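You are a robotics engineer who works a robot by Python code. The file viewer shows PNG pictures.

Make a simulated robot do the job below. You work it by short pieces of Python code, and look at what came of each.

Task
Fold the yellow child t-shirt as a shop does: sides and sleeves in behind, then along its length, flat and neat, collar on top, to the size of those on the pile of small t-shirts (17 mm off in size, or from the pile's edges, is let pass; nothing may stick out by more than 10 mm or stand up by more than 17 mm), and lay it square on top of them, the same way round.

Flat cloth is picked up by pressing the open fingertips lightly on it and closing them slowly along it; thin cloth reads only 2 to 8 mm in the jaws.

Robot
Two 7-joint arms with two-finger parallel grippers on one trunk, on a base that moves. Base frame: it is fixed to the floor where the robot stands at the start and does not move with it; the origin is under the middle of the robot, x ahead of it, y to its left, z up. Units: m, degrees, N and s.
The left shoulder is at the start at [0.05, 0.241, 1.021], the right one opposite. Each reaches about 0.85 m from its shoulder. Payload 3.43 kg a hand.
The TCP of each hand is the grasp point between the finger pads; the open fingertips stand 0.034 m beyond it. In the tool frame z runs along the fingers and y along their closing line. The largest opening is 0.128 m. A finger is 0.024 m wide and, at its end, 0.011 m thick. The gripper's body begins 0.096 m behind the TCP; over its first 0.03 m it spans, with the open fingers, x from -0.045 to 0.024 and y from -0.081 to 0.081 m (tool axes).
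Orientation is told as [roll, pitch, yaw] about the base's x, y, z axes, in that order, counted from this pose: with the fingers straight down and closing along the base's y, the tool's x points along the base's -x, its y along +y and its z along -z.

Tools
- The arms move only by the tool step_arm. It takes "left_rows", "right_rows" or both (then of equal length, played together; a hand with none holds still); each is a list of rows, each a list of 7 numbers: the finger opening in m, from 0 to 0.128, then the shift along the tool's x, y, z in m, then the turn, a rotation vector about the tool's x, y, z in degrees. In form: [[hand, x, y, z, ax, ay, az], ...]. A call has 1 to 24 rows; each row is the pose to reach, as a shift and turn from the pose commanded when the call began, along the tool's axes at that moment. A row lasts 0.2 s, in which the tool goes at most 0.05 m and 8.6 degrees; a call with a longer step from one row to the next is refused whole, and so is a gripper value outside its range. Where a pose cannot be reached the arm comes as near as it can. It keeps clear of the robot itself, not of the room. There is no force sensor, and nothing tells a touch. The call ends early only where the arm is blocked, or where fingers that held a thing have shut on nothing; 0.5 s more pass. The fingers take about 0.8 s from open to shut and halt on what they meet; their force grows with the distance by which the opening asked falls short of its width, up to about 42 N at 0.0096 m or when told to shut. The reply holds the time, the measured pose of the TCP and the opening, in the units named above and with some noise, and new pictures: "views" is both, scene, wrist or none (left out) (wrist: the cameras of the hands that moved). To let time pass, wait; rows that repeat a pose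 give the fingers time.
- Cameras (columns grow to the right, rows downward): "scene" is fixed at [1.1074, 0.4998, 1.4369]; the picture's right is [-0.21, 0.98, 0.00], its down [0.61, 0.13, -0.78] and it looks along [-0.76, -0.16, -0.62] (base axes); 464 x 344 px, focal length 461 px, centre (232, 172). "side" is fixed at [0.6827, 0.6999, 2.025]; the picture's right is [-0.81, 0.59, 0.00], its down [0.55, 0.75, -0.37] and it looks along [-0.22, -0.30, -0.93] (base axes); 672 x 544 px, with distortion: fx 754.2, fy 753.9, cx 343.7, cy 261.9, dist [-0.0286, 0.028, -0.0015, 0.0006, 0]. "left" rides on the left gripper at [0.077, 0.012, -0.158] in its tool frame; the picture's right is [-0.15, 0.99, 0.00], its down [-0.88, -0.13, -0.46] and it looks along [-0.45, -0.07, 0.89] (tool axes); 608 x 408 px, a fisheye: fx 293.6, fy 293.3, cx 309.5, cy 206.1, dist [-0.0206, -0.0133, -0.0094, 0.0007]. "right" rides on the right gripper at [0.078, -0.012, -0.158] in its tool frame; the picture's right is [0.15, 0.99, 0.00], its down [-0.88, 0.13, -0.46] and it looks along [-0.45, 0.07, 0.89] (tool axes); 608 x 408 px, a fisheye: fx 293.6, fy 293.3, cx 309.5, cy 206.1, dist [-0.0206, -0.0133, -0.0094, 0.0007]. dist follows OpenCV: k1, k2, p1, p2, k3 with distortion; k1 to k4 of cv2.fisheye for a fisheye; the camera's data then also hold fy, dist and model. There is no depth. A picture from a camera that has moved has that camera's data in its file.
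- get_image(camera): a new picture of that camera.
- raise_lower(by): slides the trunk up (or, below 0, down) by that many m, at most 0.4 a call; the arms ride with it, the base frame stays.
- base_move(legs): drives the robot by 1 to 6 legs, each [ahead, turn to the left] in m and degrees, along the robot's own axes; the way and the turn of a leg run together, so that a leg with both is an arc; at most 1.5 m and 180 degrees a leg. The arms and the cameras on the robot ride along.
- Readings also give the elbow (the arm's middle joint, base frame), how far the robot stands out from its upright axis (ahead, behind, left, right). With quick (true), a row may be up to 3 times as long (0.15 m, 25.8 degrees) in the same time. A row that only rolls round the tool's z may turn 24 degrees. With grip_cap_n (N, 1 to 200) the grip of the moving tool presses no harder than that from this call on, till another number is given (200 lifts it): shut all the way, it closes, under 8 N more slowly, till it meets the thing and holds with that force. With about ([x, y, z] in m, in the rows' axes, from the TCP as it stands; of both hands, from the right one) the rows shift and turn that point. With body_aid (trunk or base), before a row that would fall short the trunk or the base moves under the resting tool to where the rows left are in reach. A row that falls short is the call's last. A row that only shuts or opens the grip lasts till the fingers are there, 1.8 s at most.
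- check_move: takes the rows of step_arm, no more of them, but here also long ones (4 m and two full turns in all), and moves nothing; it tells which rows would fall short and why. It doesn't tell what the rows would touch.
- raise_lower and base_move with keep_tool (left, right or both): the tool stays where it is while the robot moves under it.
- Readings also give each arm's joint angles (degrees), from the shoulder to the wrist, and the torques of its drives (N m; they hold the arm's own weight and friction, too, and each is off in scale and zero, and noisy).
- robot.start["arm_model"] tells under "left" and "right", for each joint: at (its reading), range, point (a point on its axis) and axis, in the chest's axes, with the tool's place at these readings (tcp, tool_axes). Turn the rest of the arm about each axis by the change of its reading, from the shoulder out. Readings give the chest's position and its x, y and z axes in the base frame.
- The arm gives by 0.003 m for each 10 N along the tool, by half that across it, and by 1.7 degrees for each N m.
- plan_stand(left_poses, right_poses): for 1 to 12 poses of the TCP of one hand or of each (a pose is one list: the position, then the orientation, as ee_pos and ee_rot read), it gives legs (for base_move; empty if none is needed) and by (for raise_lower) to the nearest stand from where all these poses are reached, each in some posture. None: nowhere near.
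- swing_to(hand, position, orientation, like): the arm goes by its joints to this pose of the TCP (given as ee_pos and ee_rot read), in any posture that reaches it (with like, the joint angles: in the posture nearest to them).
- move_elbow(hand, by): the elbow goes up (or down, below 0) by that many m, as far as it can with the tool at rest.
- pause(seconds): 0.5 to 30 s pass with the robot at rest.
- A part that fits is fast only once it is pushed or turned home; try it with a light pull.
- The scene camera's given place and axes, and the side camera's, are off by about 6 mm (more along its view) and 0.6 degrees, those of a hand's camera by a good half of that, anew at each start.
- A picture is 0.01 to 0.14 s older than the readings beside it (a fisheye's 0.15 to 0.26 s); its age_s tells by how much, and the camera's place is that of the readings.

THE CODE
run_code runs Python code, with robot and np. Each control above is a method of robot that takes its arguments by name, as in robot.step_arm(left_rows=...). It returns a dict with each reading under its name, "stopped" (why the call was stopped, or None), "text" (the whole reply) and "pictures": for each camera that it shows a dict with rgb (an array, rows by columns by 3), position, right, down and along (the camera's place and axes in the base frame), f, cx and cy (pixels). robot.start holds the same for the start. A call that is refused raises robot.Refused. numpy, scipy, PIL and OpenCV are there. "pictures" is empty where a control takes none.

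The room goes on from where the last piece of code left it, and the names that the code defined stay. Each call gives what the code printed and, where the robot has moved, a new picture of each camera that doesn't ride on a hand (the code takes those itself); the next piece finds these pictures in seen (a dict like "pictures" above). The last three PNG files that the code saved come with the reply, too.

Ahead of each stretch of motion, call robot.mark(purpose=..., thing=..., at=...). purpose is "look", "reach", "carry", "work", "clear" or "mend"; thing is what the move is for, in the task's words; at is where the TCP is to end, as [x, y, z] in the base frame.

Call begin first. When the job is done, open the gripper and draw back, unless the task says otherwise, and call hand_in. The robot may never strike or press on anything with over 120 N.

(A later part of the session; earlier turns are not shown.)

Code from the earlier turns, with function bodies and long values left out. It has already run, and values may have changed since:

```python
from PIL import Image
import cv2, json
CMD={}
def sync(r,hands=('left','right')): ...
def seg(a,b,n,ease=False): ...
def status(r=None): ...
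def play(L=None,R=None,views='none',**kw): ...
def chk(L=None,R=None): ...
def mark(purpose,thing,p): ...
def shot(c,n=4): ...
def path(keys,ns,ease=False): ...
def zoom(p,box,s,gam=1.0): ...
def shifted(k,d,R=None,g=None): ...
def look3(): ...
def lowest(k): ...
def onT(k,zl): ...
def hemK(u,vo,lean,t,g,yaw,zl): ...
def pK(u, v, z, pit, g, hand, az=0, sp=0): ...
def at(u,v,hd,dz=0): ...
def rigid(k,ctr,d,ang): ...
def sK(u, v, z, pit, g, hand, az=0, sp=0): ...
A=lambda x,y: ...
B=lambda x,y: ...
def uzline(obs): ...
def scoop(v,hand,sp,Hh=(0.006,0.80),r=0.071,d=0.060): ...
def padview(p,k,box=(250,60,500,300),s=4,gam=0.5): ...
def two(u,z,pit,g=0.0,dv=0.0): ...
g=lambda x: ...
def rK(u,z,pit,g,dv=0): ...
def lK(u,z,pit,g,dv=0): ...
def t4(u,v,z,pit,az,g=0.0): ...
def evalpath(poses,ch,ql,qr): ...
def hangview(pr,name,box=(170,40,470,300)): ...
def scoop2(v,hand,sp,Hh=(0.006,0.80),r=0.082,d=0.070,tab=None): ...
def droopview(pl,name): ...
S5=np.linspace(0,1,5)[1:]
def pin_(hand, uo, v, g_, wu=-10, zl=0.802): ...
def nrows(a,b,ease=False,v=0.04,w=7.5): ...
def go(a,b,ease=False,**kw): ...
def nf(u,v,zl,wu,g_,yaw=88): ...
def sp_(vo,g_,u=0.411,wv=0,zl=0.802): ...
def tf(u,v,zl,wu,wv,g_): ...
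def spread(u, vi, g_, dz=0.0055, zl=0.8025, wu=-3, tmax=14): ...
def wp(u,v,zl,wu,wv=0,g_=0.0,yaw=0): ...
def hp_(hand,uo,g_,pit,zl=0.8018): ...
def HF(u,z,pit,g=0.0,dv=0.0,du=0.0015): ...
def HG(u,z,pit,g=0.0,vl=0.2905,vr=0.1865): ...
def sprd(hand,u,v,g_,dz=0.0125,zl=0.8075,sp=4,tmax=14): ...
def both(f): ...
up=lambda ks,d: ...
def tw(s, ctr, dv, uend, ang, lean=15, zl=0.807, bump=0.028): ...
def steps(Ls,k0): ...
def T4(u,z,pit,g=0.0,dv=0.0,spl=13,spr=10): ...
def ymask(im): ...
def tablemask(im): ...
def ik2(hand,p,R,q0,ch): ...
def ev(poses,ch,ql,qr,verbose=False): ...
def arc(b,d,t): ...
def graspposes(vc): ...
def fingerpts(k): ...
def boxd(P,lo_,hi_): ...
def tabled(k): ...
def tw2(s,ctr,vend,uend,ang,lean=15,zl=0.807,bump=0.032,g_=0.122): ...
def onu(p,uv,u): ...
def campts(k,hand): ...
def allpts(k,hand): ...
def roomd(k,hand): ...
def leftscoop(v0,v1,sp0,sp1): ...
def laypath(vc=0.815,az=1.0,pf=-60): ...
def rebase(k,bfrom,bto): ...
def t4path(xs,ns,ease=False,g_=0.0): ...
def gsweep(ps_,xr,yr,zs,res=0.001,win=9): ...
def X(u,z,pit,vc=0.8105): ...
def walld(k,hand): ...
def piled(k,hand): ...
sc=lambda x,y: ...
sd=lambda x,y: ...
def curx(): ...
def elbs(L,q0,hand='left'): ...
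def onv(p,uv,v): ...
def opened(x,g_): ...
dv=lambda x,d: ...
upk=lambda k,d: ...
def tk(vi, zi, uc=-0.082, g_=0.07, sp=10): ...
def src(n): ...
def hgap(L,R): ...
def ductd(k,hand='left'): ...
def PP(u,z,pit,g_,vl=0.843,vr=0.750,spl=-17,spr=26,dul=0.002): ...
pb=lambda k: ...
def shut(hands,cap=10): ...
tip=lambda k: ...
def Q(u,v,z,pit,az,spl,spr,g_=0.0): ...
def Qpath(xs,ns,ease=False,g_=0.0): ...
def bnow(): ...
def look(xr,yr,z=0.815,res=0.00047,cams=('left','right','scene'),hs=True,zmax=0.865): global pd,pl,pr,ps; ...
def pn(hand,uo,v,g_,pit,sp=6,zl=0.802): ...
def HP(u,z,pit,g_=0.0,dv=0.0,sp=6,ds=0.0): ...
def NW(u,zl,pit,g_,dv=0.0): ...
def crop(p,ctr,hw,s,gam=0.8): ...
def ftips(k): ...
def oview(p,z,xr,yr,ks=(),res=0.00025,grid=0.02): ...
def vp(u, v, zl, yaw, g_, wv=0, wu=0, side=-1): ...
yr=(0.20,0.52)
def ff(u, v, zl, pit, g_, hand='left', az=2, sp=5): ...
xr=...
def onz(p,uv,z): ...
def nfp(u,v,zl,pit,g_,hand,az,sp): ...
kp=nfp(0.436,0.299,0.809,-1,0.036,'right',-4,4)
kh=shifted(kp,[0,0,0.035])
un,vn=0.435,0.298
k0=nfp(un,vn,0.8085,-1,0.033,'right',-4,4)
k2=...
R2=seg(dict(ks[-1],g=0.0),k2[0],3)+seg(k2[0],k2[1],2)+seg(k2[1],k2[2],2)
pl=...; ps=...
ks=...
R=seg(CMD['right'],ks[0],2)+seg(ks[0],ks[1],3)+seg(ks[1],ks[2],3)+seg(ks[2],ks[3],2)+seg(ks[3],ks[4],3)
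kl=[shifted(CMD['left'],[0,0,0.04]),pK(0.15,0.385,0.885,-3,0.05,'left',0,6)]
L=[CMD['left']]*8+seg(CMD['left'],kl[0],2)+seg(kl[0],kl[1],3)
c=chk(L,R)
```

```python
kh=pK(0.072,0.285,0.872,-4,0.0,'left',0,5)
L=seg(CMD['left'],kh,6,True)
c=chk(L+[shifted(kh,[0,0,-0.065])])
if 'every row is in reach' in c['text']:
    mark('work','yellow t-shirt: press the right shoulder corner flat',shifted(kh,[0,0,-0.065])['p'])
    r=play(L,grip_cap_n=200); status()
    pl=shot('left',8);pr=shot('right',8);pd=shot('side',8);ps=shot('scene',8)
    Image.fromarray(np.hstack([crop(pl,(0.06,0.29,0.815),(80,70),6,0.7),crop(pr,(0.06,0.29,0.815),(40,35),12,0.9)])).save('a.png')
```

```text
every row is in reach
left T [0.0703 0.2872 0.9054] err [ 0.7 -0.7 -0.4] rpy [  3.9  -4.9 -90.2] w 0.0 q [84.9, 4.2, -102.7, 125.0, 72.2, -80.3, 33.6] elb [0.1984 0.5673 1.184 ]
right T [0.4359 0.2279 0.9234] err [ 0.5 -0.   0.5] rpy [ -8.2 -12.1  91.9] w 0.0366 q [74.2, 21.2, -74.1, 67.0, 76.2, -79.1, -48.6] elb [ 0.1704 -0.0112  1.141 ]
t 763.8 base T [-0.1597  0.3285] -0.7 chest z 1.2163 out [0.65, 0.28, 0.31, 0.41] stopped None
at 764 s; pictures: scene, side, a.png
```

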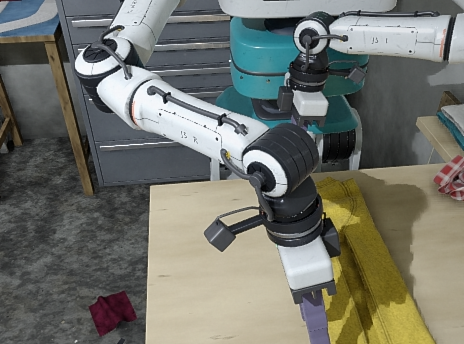

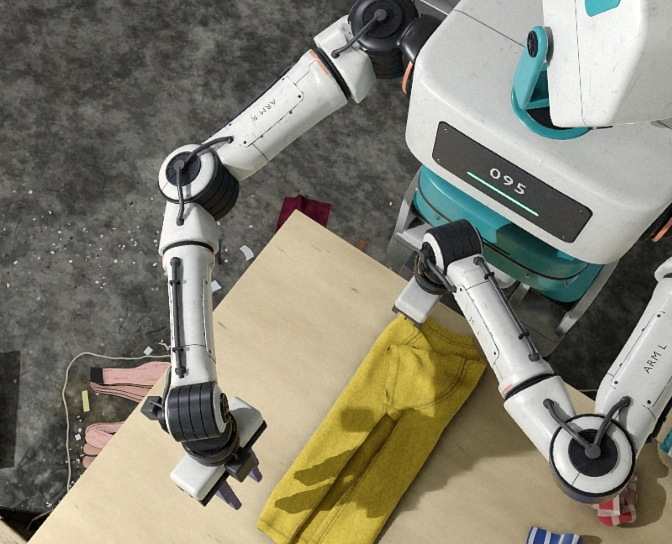

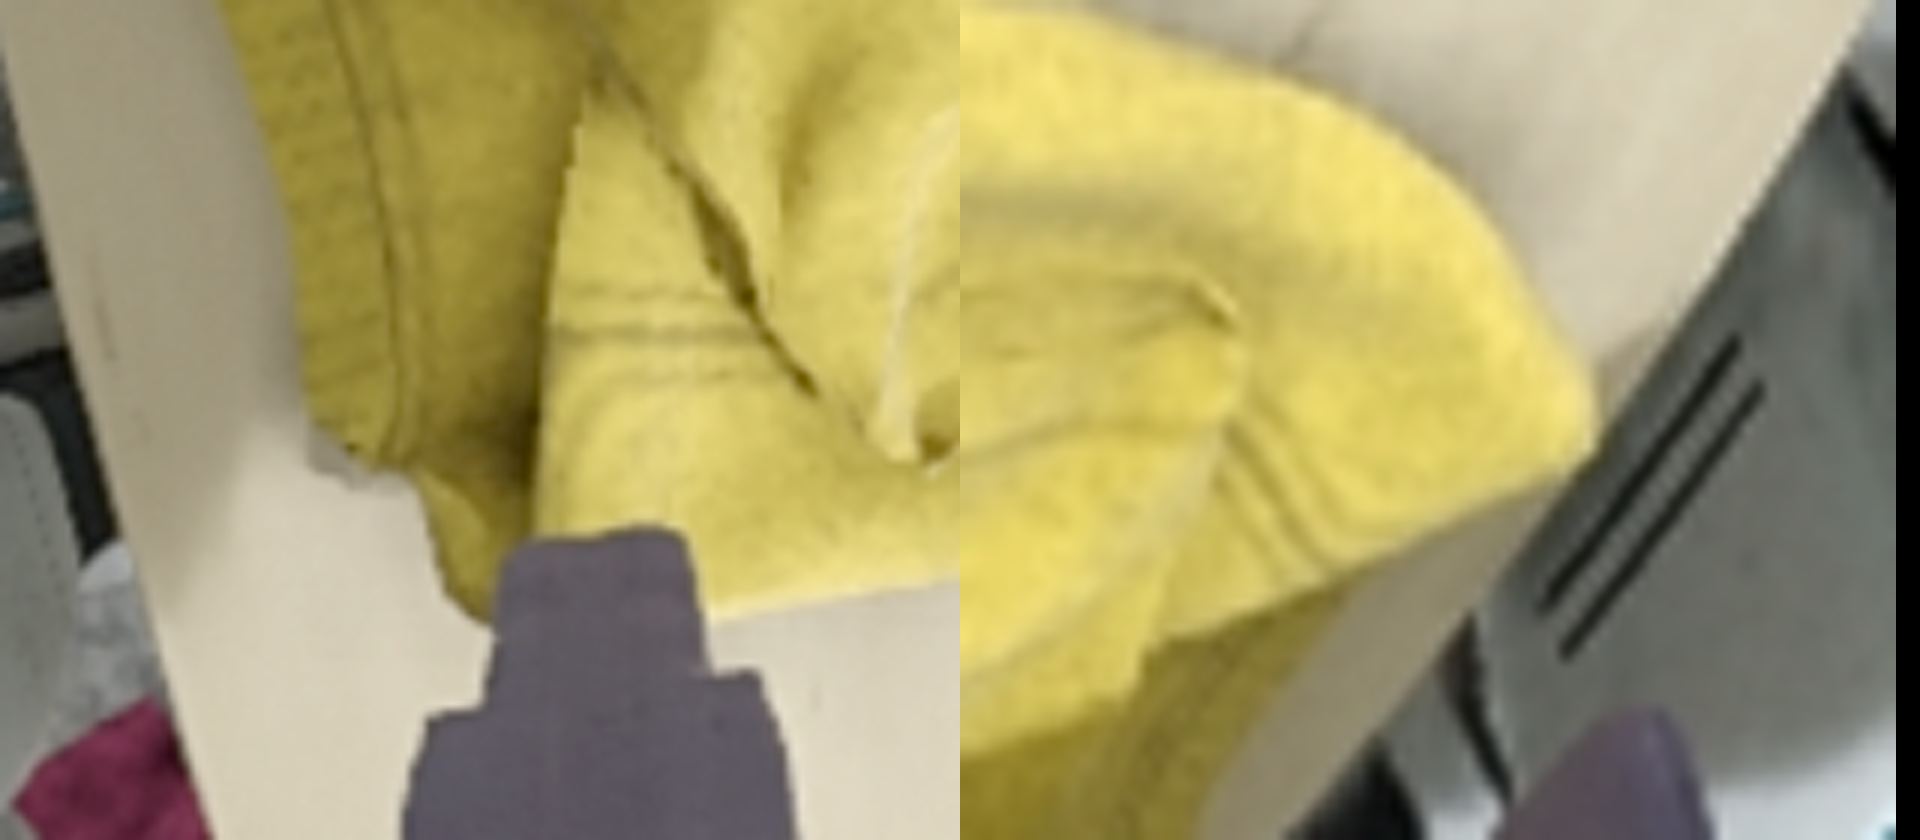

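```python
k1=pK(0.069,0.279,0.836,-3,0.0,'left',0,3); k2=onT(pK(0.067,0.272,0.81,-2,0.0,'left',0,2),0.805)
k3=shifted(k2,[0.003,0.002,0.04]); k4=pK(0.16,0.36,0.89,-3,0.02,'left',0,6)
L=seg(CMD['left'],k1,2)+seg(k1,k2,4,True)+[k2]+seg(k2,k3,3)+seg(k3,k4,4)
c=chk(L)
if 'every row is in reach' in c['text']:
    r=play(L,grip_cap_n=200); status()
    pl=shot('left',6);pr=shot('right',6);pd=shot('side',8);ps=shot('scene',6)
    xr2=(0.01,0.21); yr2=(0.22,0.45)
    Image.fromarray(np.hstack([oview(p_,0.812,xr2,yr2,res=0.00036) for p_ in (pd,pl,pr)])).save('a.png')
    Image.fromarray(np.hstack([crop(pd,(0.06,0.29,0.815),(40,35),12,0.8),crop(pr,(0.06,0.29,0.815),(40,35),12,0.9)])).save('b.png')
```

```text
every row is in reach
left T [0.1589 0.3635 0.9244] err [ 0.7 -0.   0.6] rpy [  2.8  -5.9 -90.3] w 0.0198 q [88.9, 26.0, -101.2, 124.5, 78.7, -75.6, 10.3] elb [0.1774 0.6832 1.209 ]
right T [0.4358 0.2277 0.9232] err [ 0.4 -0.2  0.3] rpy [ -8.2 -12.1  91.9] w 0.0366 q [74.0, 21.2, -74.1, 66.9, 76.1, -79.0, -48.6] elb [ 0.1704 -0.0111  1.142 ]
t 767.1 base T [-0.1597  0.3285] -0.7 chest z 1.2177 out [0.65, 0.28, 0.42, 0.41] stopped None
at 767 s; pictures: scene, side, a.png, b.png
```

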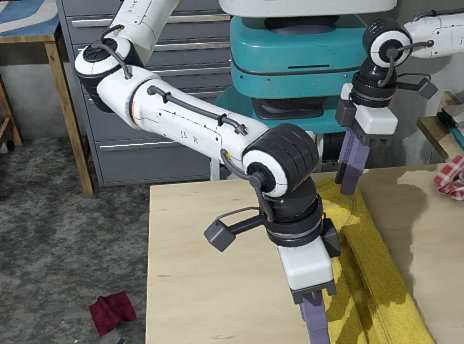

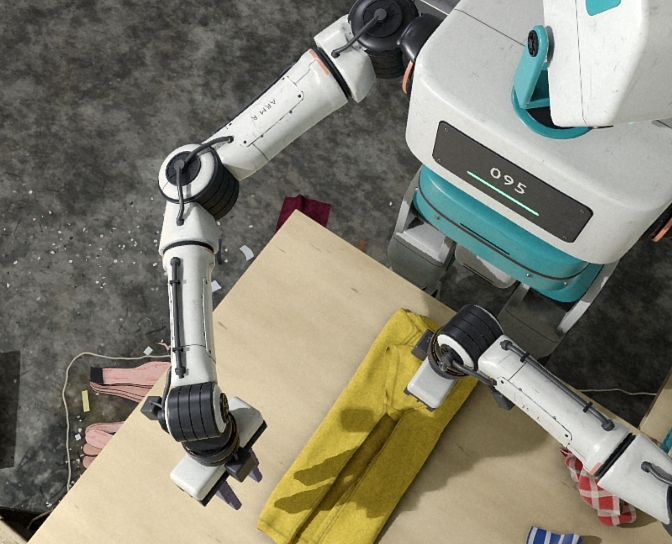

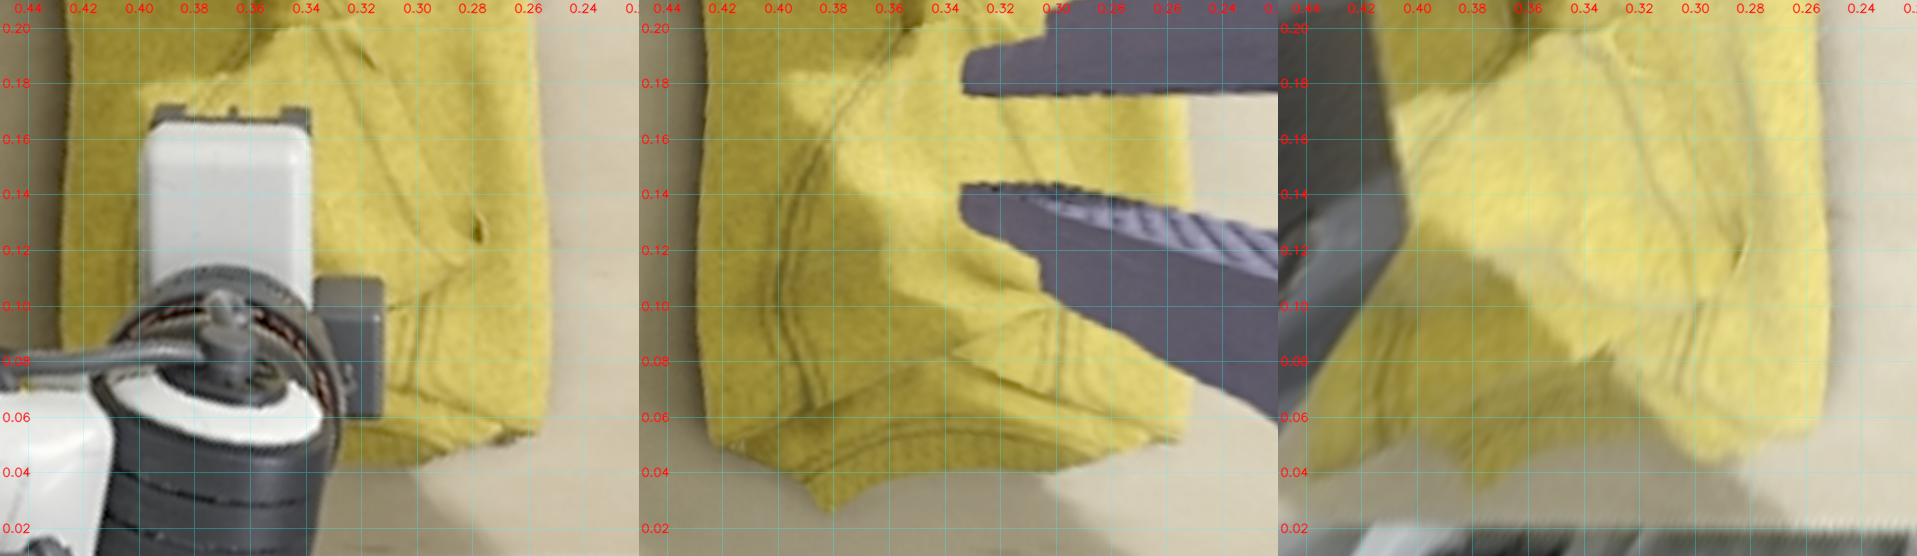

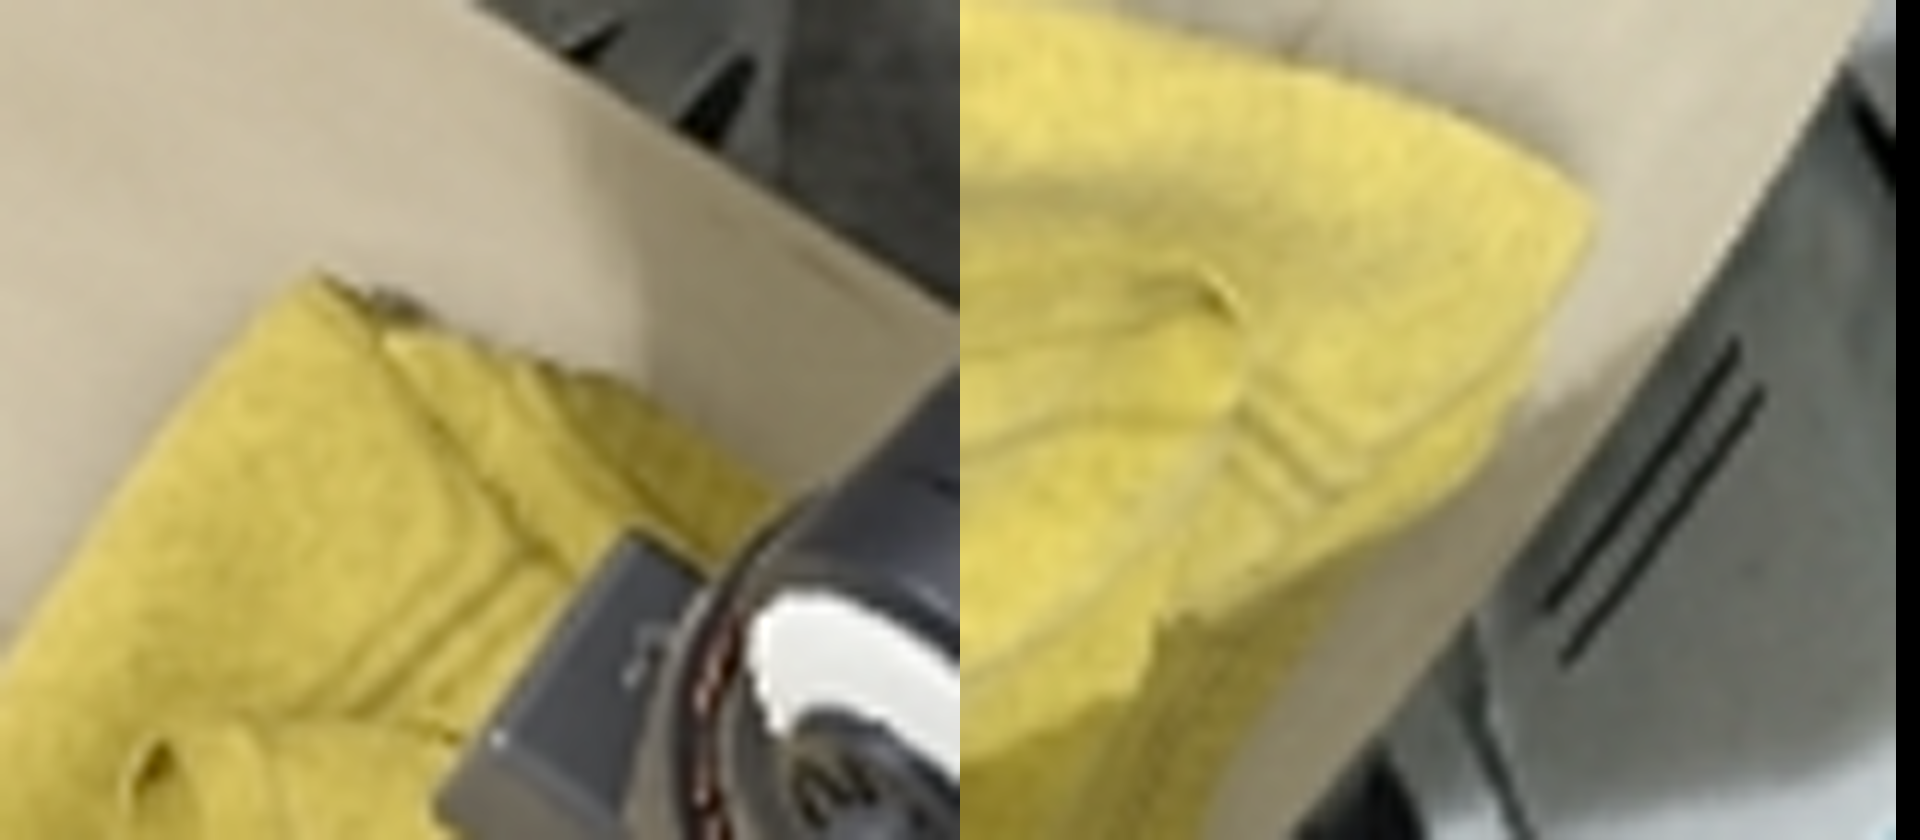

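```python
status()
pl=shot('left',6);pr=shot('right',6);pd=shot('side',8);ps=shot('scene',6)
xr=(0.01,0.49); yr=(0.22,0.46)
Image.fromarray(np.hstack([oview(p_,0.811,xr,yr,res=0.00045) for p_ in (pd,pl,pr)])).save('a.png')
```

```text
left T [0.1589 0.3635 0.9244] err [ 0.7 -0.   0.6] rpy [  2.8  -5.9 -90.3] w 0.0198 q [88.9, 26.0, -101.2, 124.5, 78.7, -75.6, 10.3] elb [0.1774 0.6832 1.209 ]
right T [0.4358 0.2277 0.9232] err [ 0.4 -0.2  0.3] rpy [ -8.2 -12.1  91.9] w 0.0366 q [74.0, 21.2, -74.1, 66.9, 76.1, -79.0, -48.6] elb [ 0.1704 -0.0111  1.142 ]
t 767.1 base T [-0.1597  0.3285] -0.7 chest z 1.2177 out [0.65, 0.28, 0.42, 0.41] stopped None
at 767 s; pictures: a.png
```

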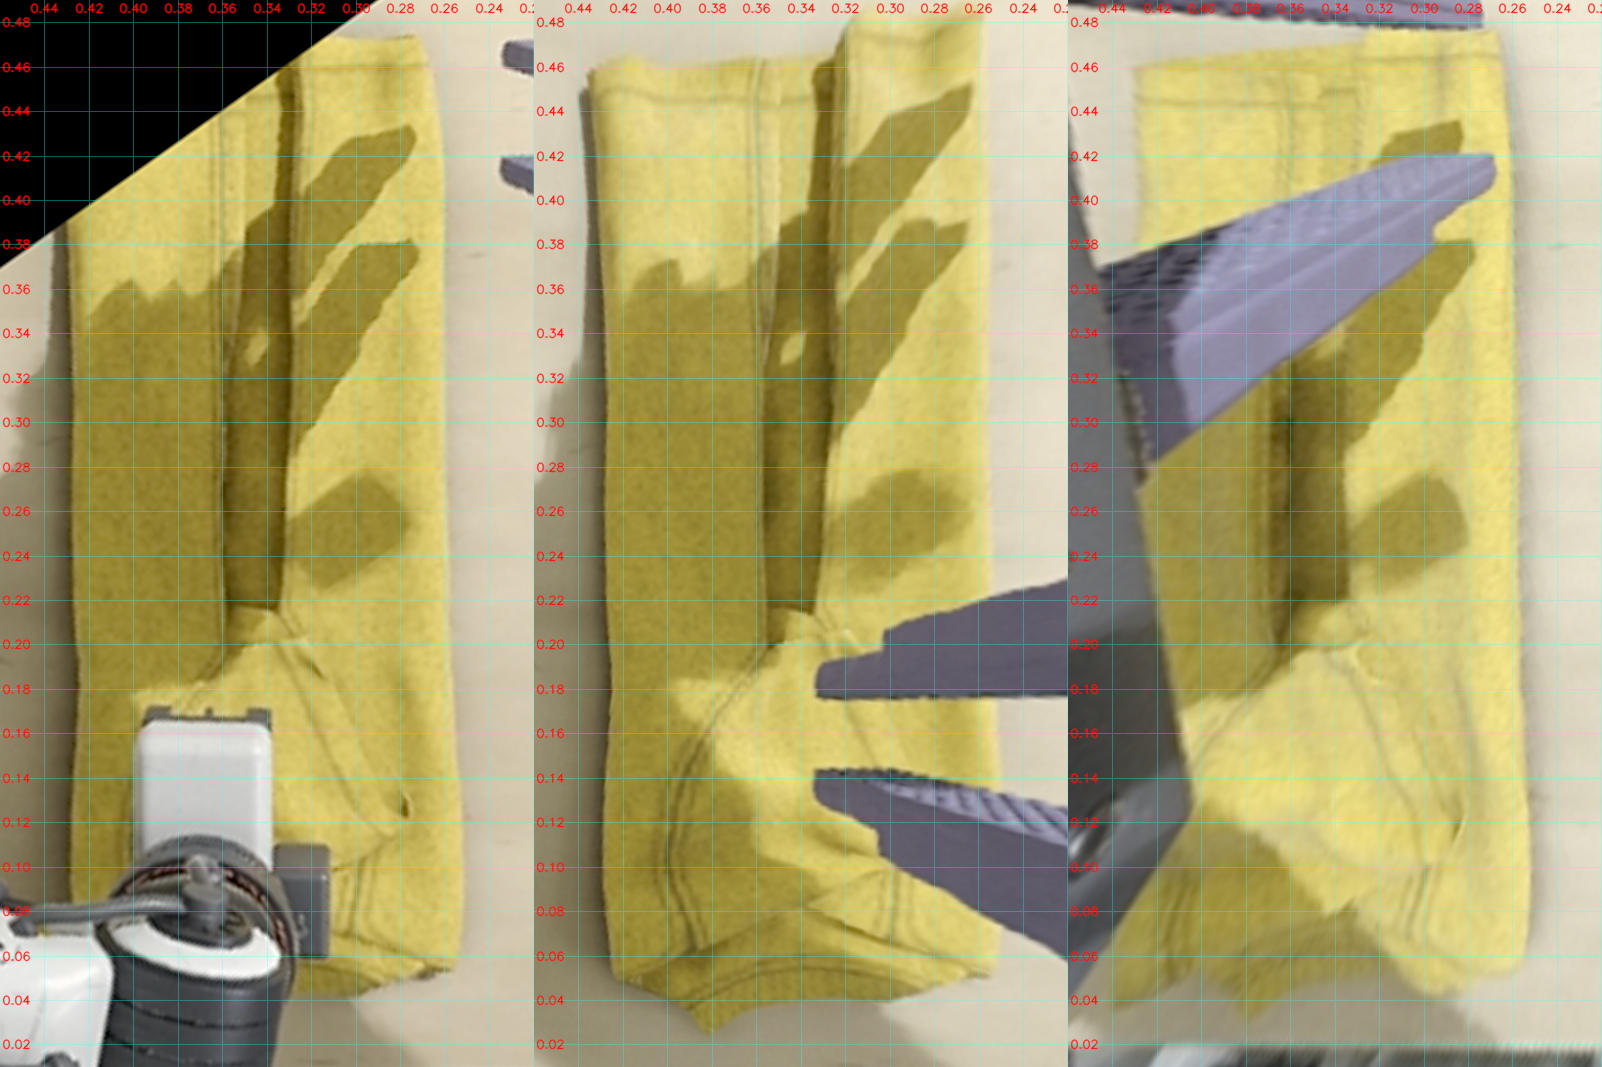

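```python
SP={'left':13,'right':14}; VV={'left':0.393,'right':0.299}
def hp_(hand,uo,g_,pit,zl=0.8018):
    k=pK(uo-g_/2,VV[hand],0.81,pit,g_,hand,0,SP[hand]); return onT(k,zl)
def mk(ul,ur,pl_,pr_):
    l0=hp_('left',ul,0.038,pl_); r0=hp_('right',ur,0.038,pr_)
    ls=[hp_('left',ul-0.027*s,0.038-0.027*s,pl_+2*s) for s in S5]; rs=[hp_('right',ur-0.027*s,0.038-0.027*s,pr_+2*s) for s in S5]
    L,R=path([(shifted(l0,[-0.015,0,0.045]),shifted(r0,[-0.012,0,0.045])),(l0,r0)],[9,4],True); return L+ls,R+rs
for pl_,pr_ in ((2,1),(1,0),(0,-1)):
    L,R=mk(0.474,0.483,pl_,pr_); print(pl_,pr_,steps(L,CMD['left']),hgap(L,R)); c=chk(L,R)
```

```text
2 1 (np.float64(0.0410271285385586), np.float64(1.2245385461258251)) 0.06750680478031323
right hand would fall short: row 12, 13, 14, 15, 16, 17 (row 12: the arm is stretched; short by 0.008 m and 0.0 degrees; the last pose is in reach with the trunk moved by -0.05 m; with body_aid the robot looks for a place from which the rows are in reach)
1 0 (np.float64(0.04095646160415166), np.float64(1.1477255877424037)) 0.06750766929411398
right hand would fall short: row 13, 14, 15 (row 13: joint 4 at its end (1 is at the shoulder); short by 0.01 m and 0.0 degrees; the last pose is in reach with the trunk moved by -0.05 m; with body_aid the robot looks for a place from which the rows are in reach)
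0 -1 (np.float64(0.040886166838753894), np.float64(1.0842263862879045)) 0.06750788102966689
every row is in reach
at 767 s; pictures: scene, side
```

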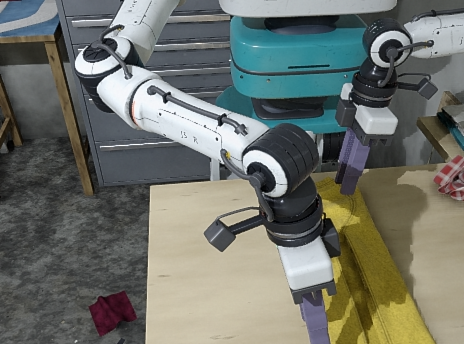

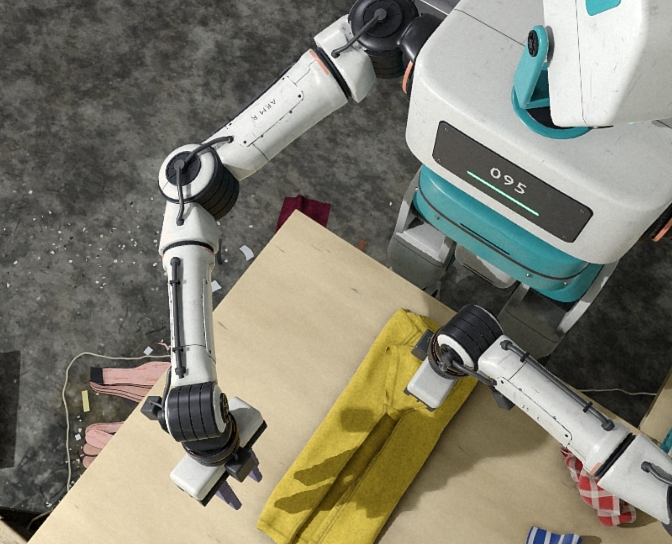

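```python
l0=hp_('left',0.474,0.038,2); r0=hp_('right',0.483,0.038,1)
hl=shifted(hp_('left',0.468,0.038,-2),[0,0,0.11]); hr=shifted(hp_('right',0.476,0.038,-3),[0,0,0.11])
L,R=path([(hl,hr)],[10],True); print(steps(L,CMD['left']),hgap(L,R))
c=chk(L,R)
if 'every row is in reach' in c['text']:
    mark('reach','hem of the yellow t-shirt',(l0['p']+r0['p'])/2)
    r=play(L,R,grip_cap_n=200)
    r=robot.raise_lower(by=-0.075); sync(r); CMD['left']['g']=0.038; CMD['right']['g']=0.038; status(r)
    pl=shot('left',6);pr=shot('right',6)
    xr2=(0.39,0.52); yr2=(0.24,0.46)
    Image.fromarray(np.hstack([oview(p_,0.811,xr2,yr2,[l0,r0],res=0.00024) for p_ in (pl,pr)])).save('a.png')
    ls=[hp_('left',0.474-0.027*s,0.038-0.027*s,2+2*s) for s in S5]; rs=[hp_('right',0.483-0.027*s,0.038-0.027*s,1+2*s) for s in S5]
    L,R=path([(l0,r0)],[3],True); c=chk(L+ls,R+rs)
```

```text
(np.float64(0.03729033155479629), np.float64(0.8998122257487213)) 0.06741945703658572
every row is in reach
left T [0.4475 0.4006 0.875 ] err [0. 0. 0.] rpy [  2.2 -12.8 -90.7] w 0.037 q [86.9, 15.0, -92.1, 53.4, 98.2, -76.3, -52.9] elb [0.1939 0.6259 1.127 ]
right T [0.456  0.2905 0.8756] err [0. 0. 0.] rpy [ -3.4 -13.8  90.9] w 0.0366 q [79.4, 5.7, -73.0, 44.9, 80.5, -82.7, -54.2] elb [0.1907 0.0706 1.092 ]
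t 771.0 base T [-0.1597  0.3285] -0.7 chest z 1.1438 out [0.68, 0.28, 0.36, 0.32] stopped None
every row is in reach
at 771 s; pictures: scene, side, a.png
```

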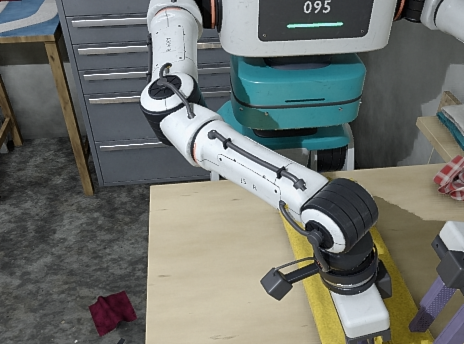

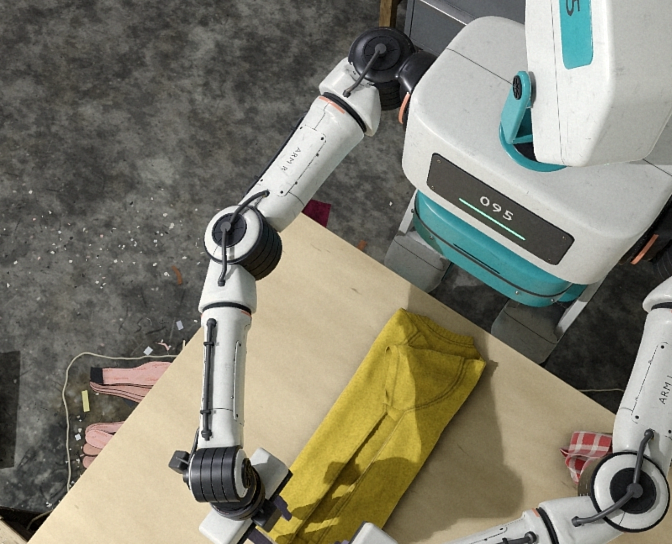

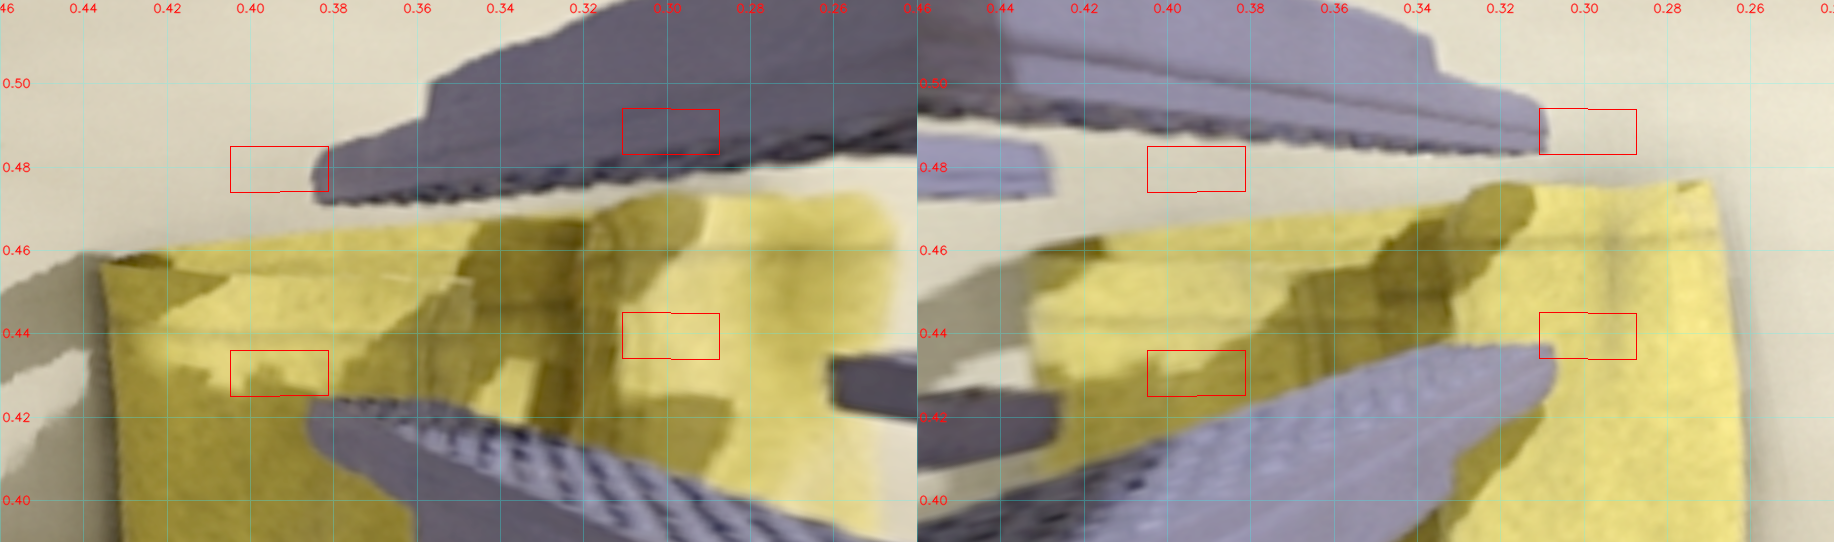

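```python
def HF(u,z,pit,g_=0.0,dv=0.0,du=0.004): return pK(u-du,VV['left']+dv,z,pit,g_,'left',0,SP['left']),pK(u+du,VV['right']+dv,z,pit,g_,'right',0,SP['right'])
lu,ru=HF(0.425,0.852,4)
r=play(L+ls,R+rs,grip_cap_n=200); r=shut(['left','right'],10); print(r['left_gripper_width'],r['right_gripper_width'])
if min(r['left_gripper_width'],r['right_gripper_width'])>0.0008:
    mark('work','hem of the yellow t-shirt: fold over the collar',[0.07,0.34,0.87])
    r=play(seg(CMD['left'],lu,4,True),seg(CMD['right'],ru,4,True))
status()
pl=shot('left');pr=shot('right')
Image.fromarray(np.hstack([zoom(pl,(150,30,470,300),3,0.8),zoom(pr,(150,30,470,300),3,0.8)])).save('a.png')
```

```text
0.0033 0.0036
left T [0.4234 0.4008 0.8835] err [ 0.   0.2 -1.5] rpy [ -4.4 -13.3 -89. ] w 0.0033 q [87.7, 15.2, -91.5, 53.3, 102.6, -82.1, -52.1] elb [0.1942 0.6268 1.129 ]
right T [0.4318 0.2906 0.8836] err [ 0.5 -0.2 -1.3] rpy [  4.6 -14.3  88.9] w 0.0033 q [79.7, 4.2, -69.7, 41.9, 82.9, -90.4, -54.4] elb [0.1923 0.0785 1.093 ]
t 776.1 base T [-0.1596  0.3285] -0.7 chest z 1.1414 out [0.67, 0.28, 0.37, 0.32] stopped None
at 776 s; pictures: scene, side, a.png
```

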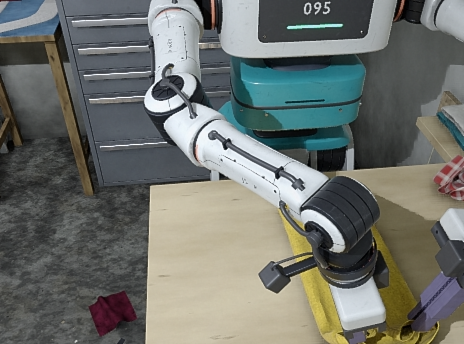

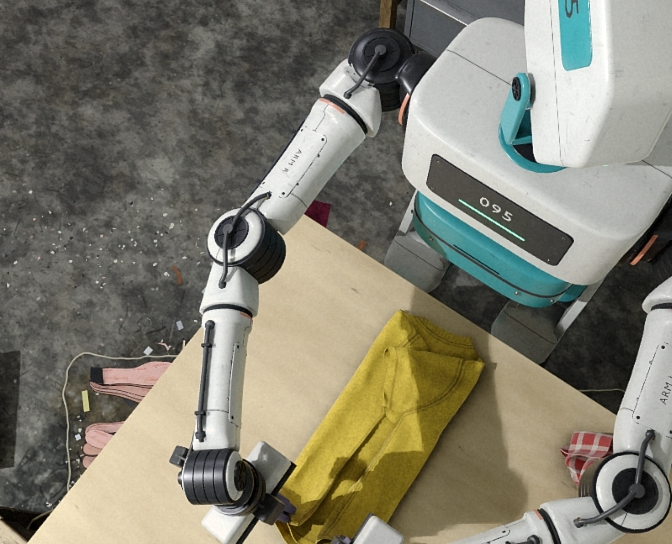

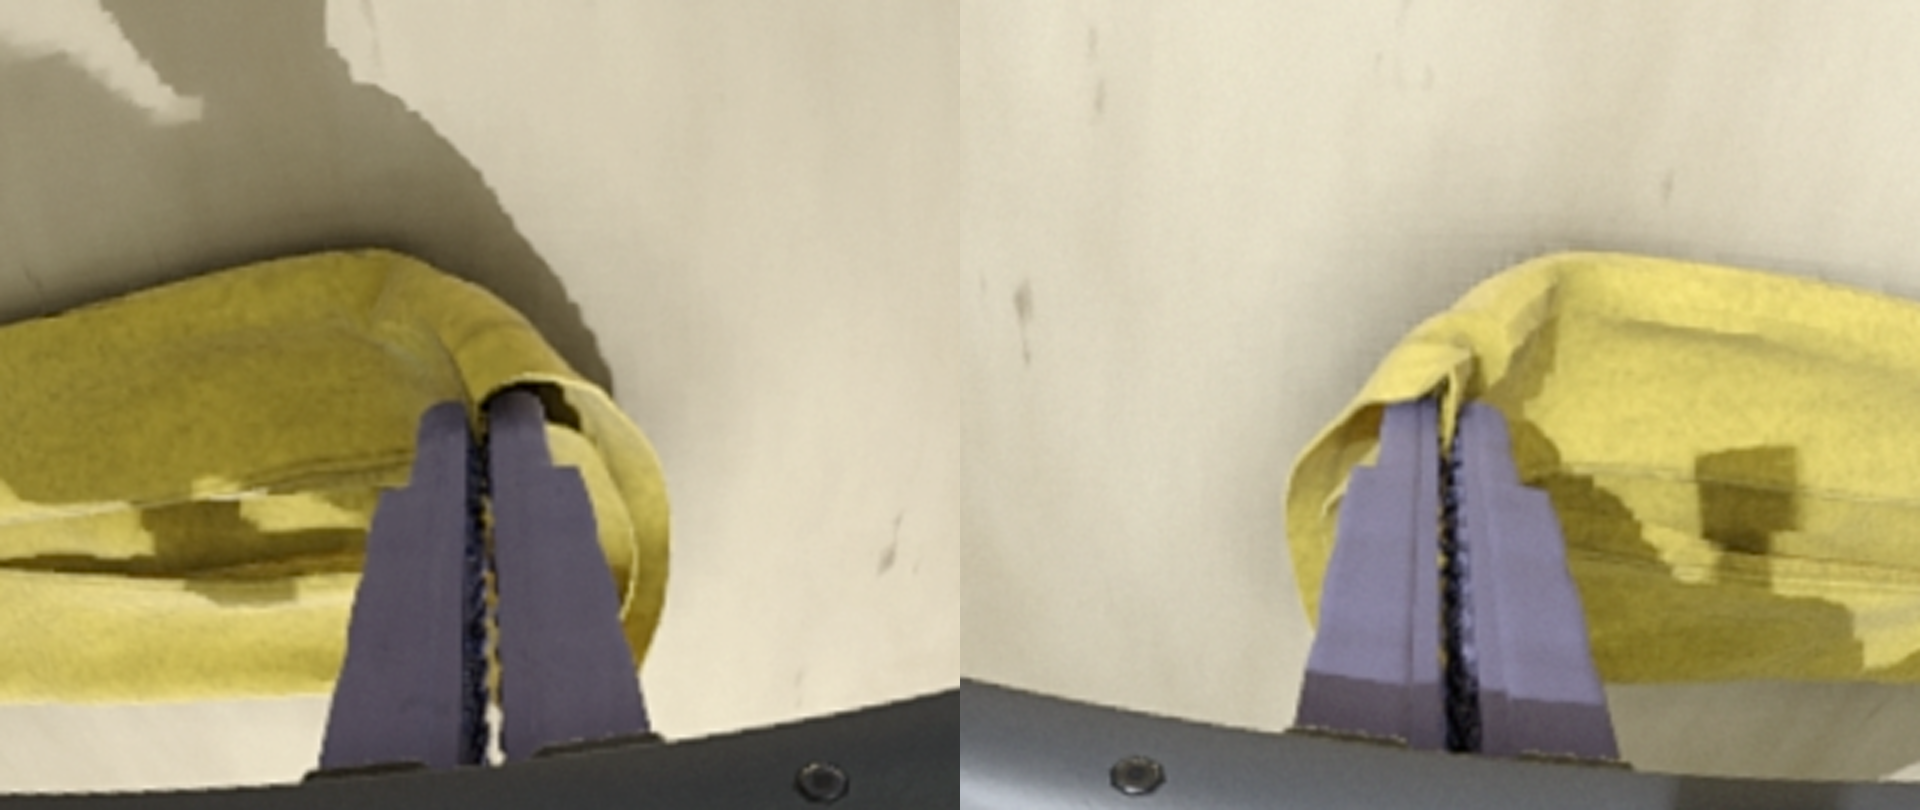

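```python
def HG(u,z,pit,g_=0.0,vc=0.346,hs=0.048,du=0.0): return pK(u-du,vc+hs,z,pit,g_,'left',0,13),pK(u+du,vc-hs,z,pit,g_,'right',0,14)
L,R=path([HG(0.382,0.903,3,du=0.003),HG(0.33,0.958,0,vc=0.345,hs=0.049,du=0.002)],[3,3])
c=chk(L,R)
if 'every row is in reach' in c['text']:
    r=play(L,R,grip_cap_n=10)
    r=robot.base_move(legs=[[-0.135,0]]); sync(r); CMD['left']['g']=0.0; CMD['right']['g']=0.0; status(r)
    L,R=path([HG(0.148,0.92,-6,vc=0.343,hs=0.049),HG(0.106,0.875,-13,vc=0.341,hs=0.049,du=-0.001),HG(0.079,0.845,-18,vc=0.340,hs=0.049,du=-0.002)],[3,3,4])
    c=chk(L,R)
    if 'every row is in reach' in c['text'] and not r['stopped']:
        r=play(L,R); status()
    pl=shot('left');pr=shot('right');pd=shot('side');ps=shot('scene')
    xr=(0.0,0.30); yr=(0.22,0.46)
    Image.fromarray(np.hstack([oview(p_,0.818,xr,yr,res=0.0005) for p_ in (pd,ps,pl,pr)])).save('a.png')
    Image.fromarray(np.hstack([zoom(pl,(170,20,490,280),3,0.8),zoom(pr,(130,20,450,280),3,0.8)])).save('b.png')
```

```text
every row is in reach
left T [0.1939 0.4027 0.9899] err [0. 0. 0.] rpy [ -0.2 -13.2 -89.7] w 0.0033 q [98.4, 30.4, -87.9, 89.8, 103.9, -84.9, -29.2] elb [0.0308 0.7054 1.184 ]
right T [0.198  0.2886 0.9905] err [0. 0. 0.] rpy [  0.3 -14.   90.1] w 0.0033 q [83.0, 19.9, -65.5, 84.5, 87.9, -99.0, -27.3] elb [ 0.0462 -0.004   1.114 ]
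t 779.3 base T [-0.2988  0.3235] -0.5 chest z 1.1423 out [0.56, 0.28, 0.44, 0.4] stopped None
every row is in reach
left T [0.0708 0.3964 0.8769] err [ 0.1 -0.2  0.4] rpy [ 18.3 -12.1 -94. ] w 0.0033 q [89.4, 39.0, -100.1, 133.6, 62.7, -72.2, 7.9] elb [0.0088 0.7466 1.137 ]
right T [0.0666 0.2826 0.8767] err [-0.2 -0.2  0.3] rpy [-18.2 -13.   94.5] w 0.0033 q [66.3, 33.1, -77.7, 131.4, 56.1, -88.9, -0.2] elb [-0.0022 -0.0689  1.038 ]
t 782.3 base T [-0.2993  0.3234] -0.5 chest z 1.1428 out [0.4, 0.28, 0.48, 0.46] stopped None
at 782 s; pictures: scene, side, a.png, b.png
```

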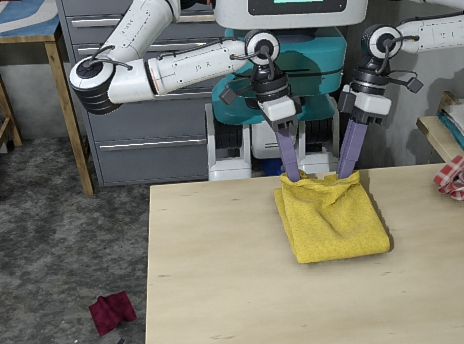

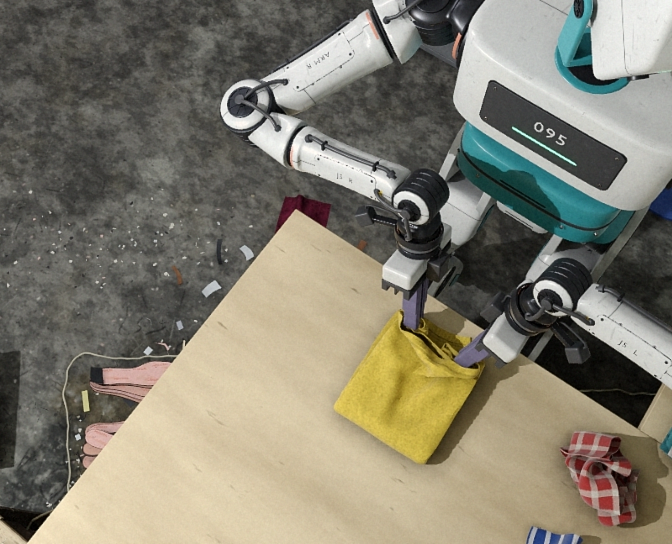

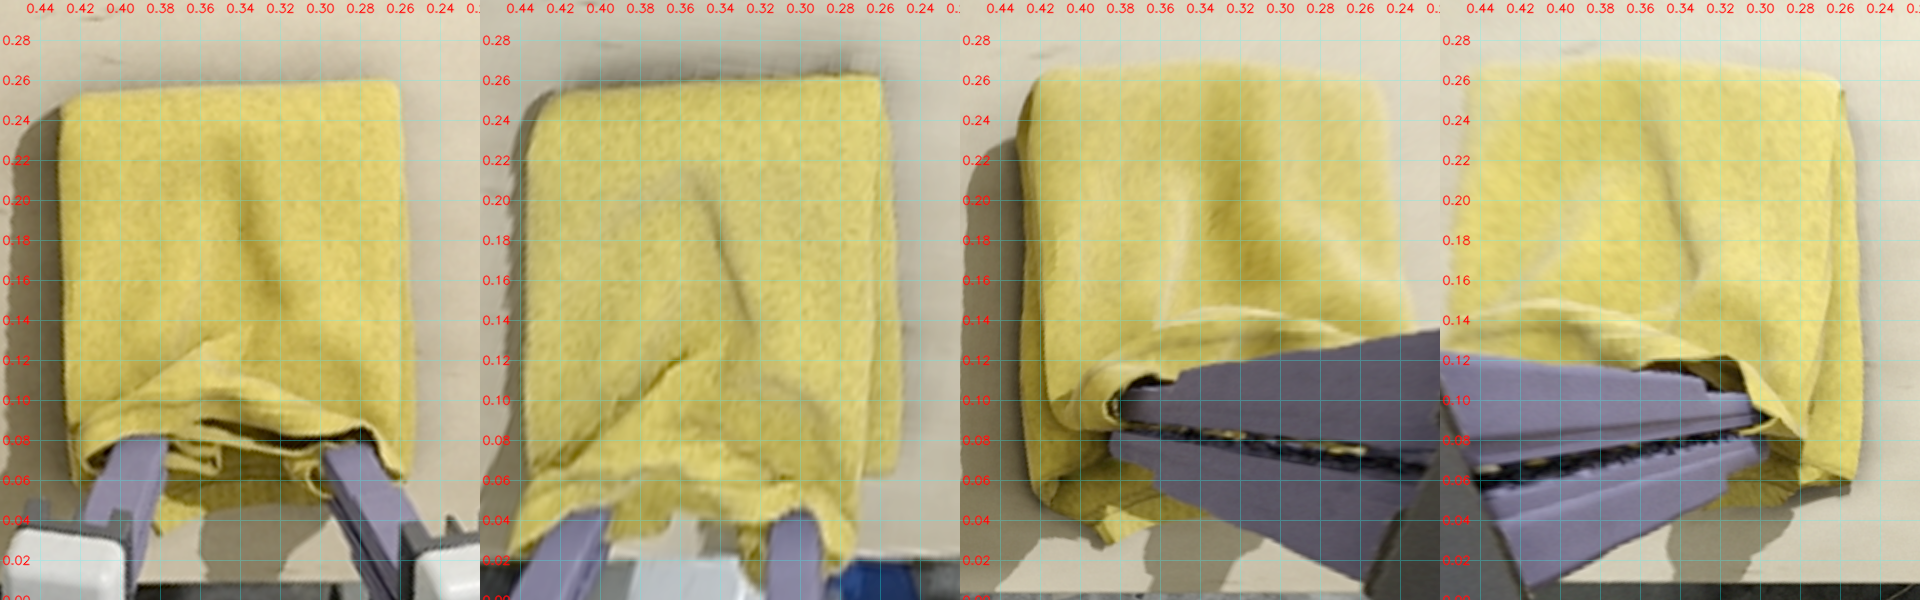

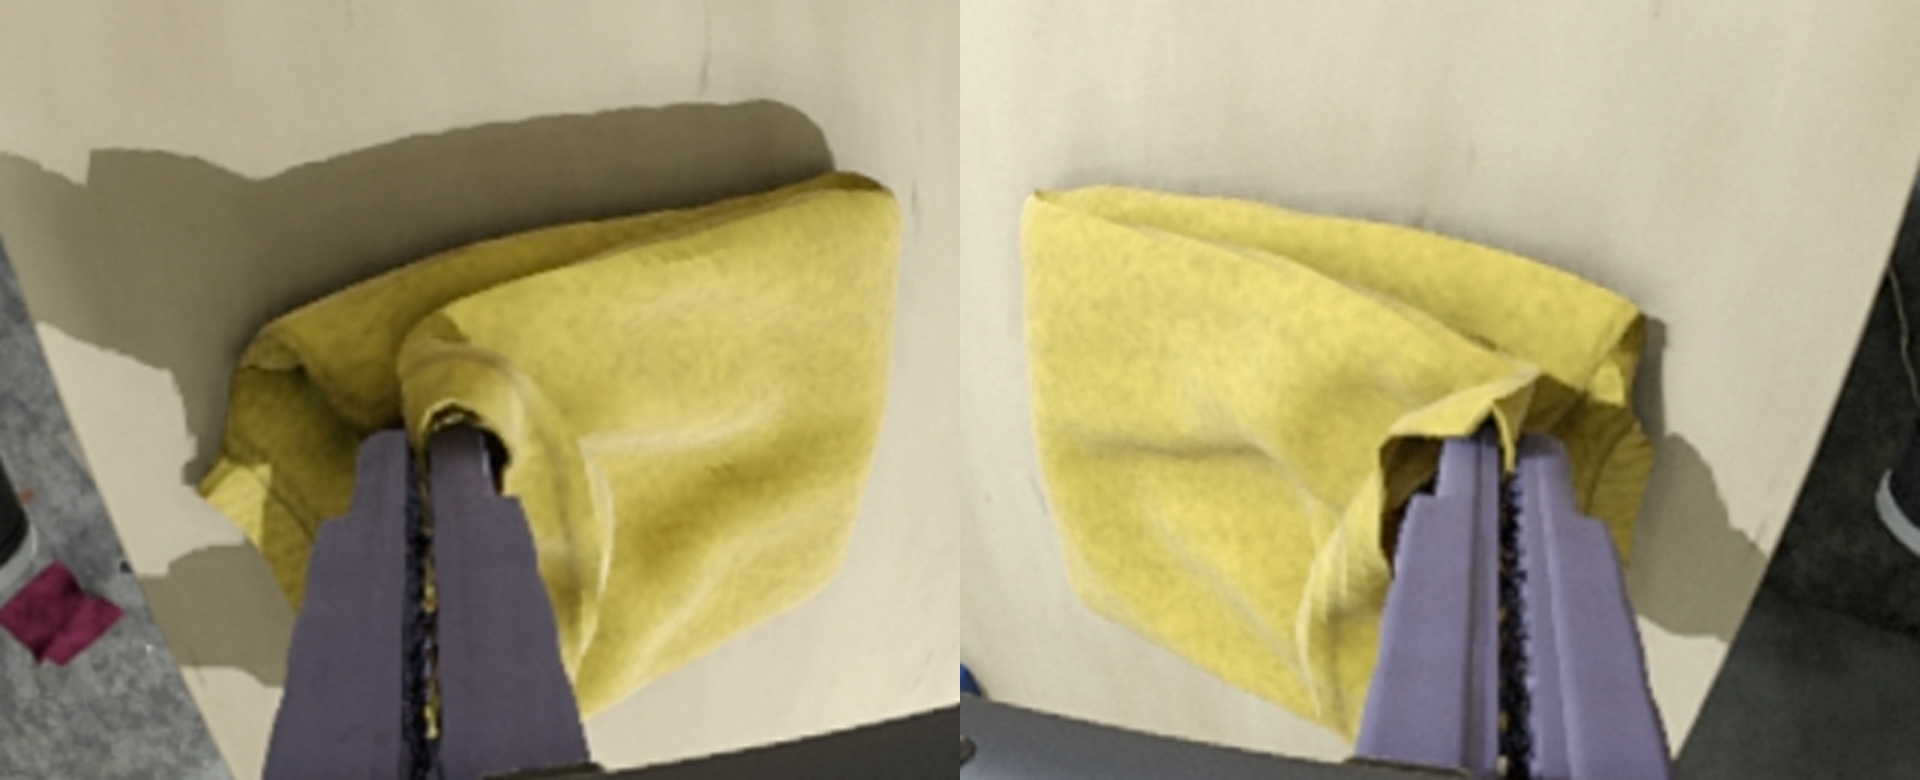

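```python
kw=dict(vc=0.340,hs=0.050,du=-0.001)
ke=(pK(0.11,0.43,0.905,-4,0.035,'left',0,10),pK(0.11,0.25,0.905,-4,0.035,'right',0,10))
L,R=path([HG(0.069,0.836,-15,**kw),HG(0.062,0.833,-8,0.024,**kw),HG(0.036,0.826,0,0.024,**kw),HG(0.016,0.824,3,0.024,**kw),HG(0.02,0.872,3,0.03,**kw),ke],[2,3,3,2,2,5])
c=chk(L,R)
if 'every row is in reach' in c['text']:
    mark('work','hem of the yellow t-shirt: set down and let go',[0.02,0.34,0.86])
    r=play(L,R,grip_cap_n=200); status()
    look((0.0,0.29),(0.21,0.47),z=0.818,res=0.00042,cams=('side','left','right'))
    Image.fromarray(np.hstack([crop(ps,(0.14,0.34,0.815),(70,55),7),cv2.resize(crop(pl,(0.09,0.35,0.815),(120,100),4),(924,770))])).save('c.png')
```

```text
every row is in reach
left T [0.1082 0.4366 0.939 ] err [0.5 0.7 0.6] rpy [  3.9 -10.  -90.7] w 0.0333 q [97.2, 42.7, -92.6, 117.3, 94.7, -79.0, -15.3] elb [-0.0037  0.7625  1.171 ]
right T [0.1072 0.2437 0.9386] err [-0.5 -0.4  0.2] rpy [ -4.  -10.1  90.9] w 0.0353 q [75.7, 33.9, -68.1, 115.0, 83.2, -96.6, -13.5] elb [ 0.0098 -0.074   1.083 ]
t 786.2 base T [-0.2993  0.3234] -0.5 chest z 1.1416 out [0.46, 0.28, 0.5, 0.46] stopped None
at 786 s; pictures: scene, side, a.png, b.png, c.png
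```

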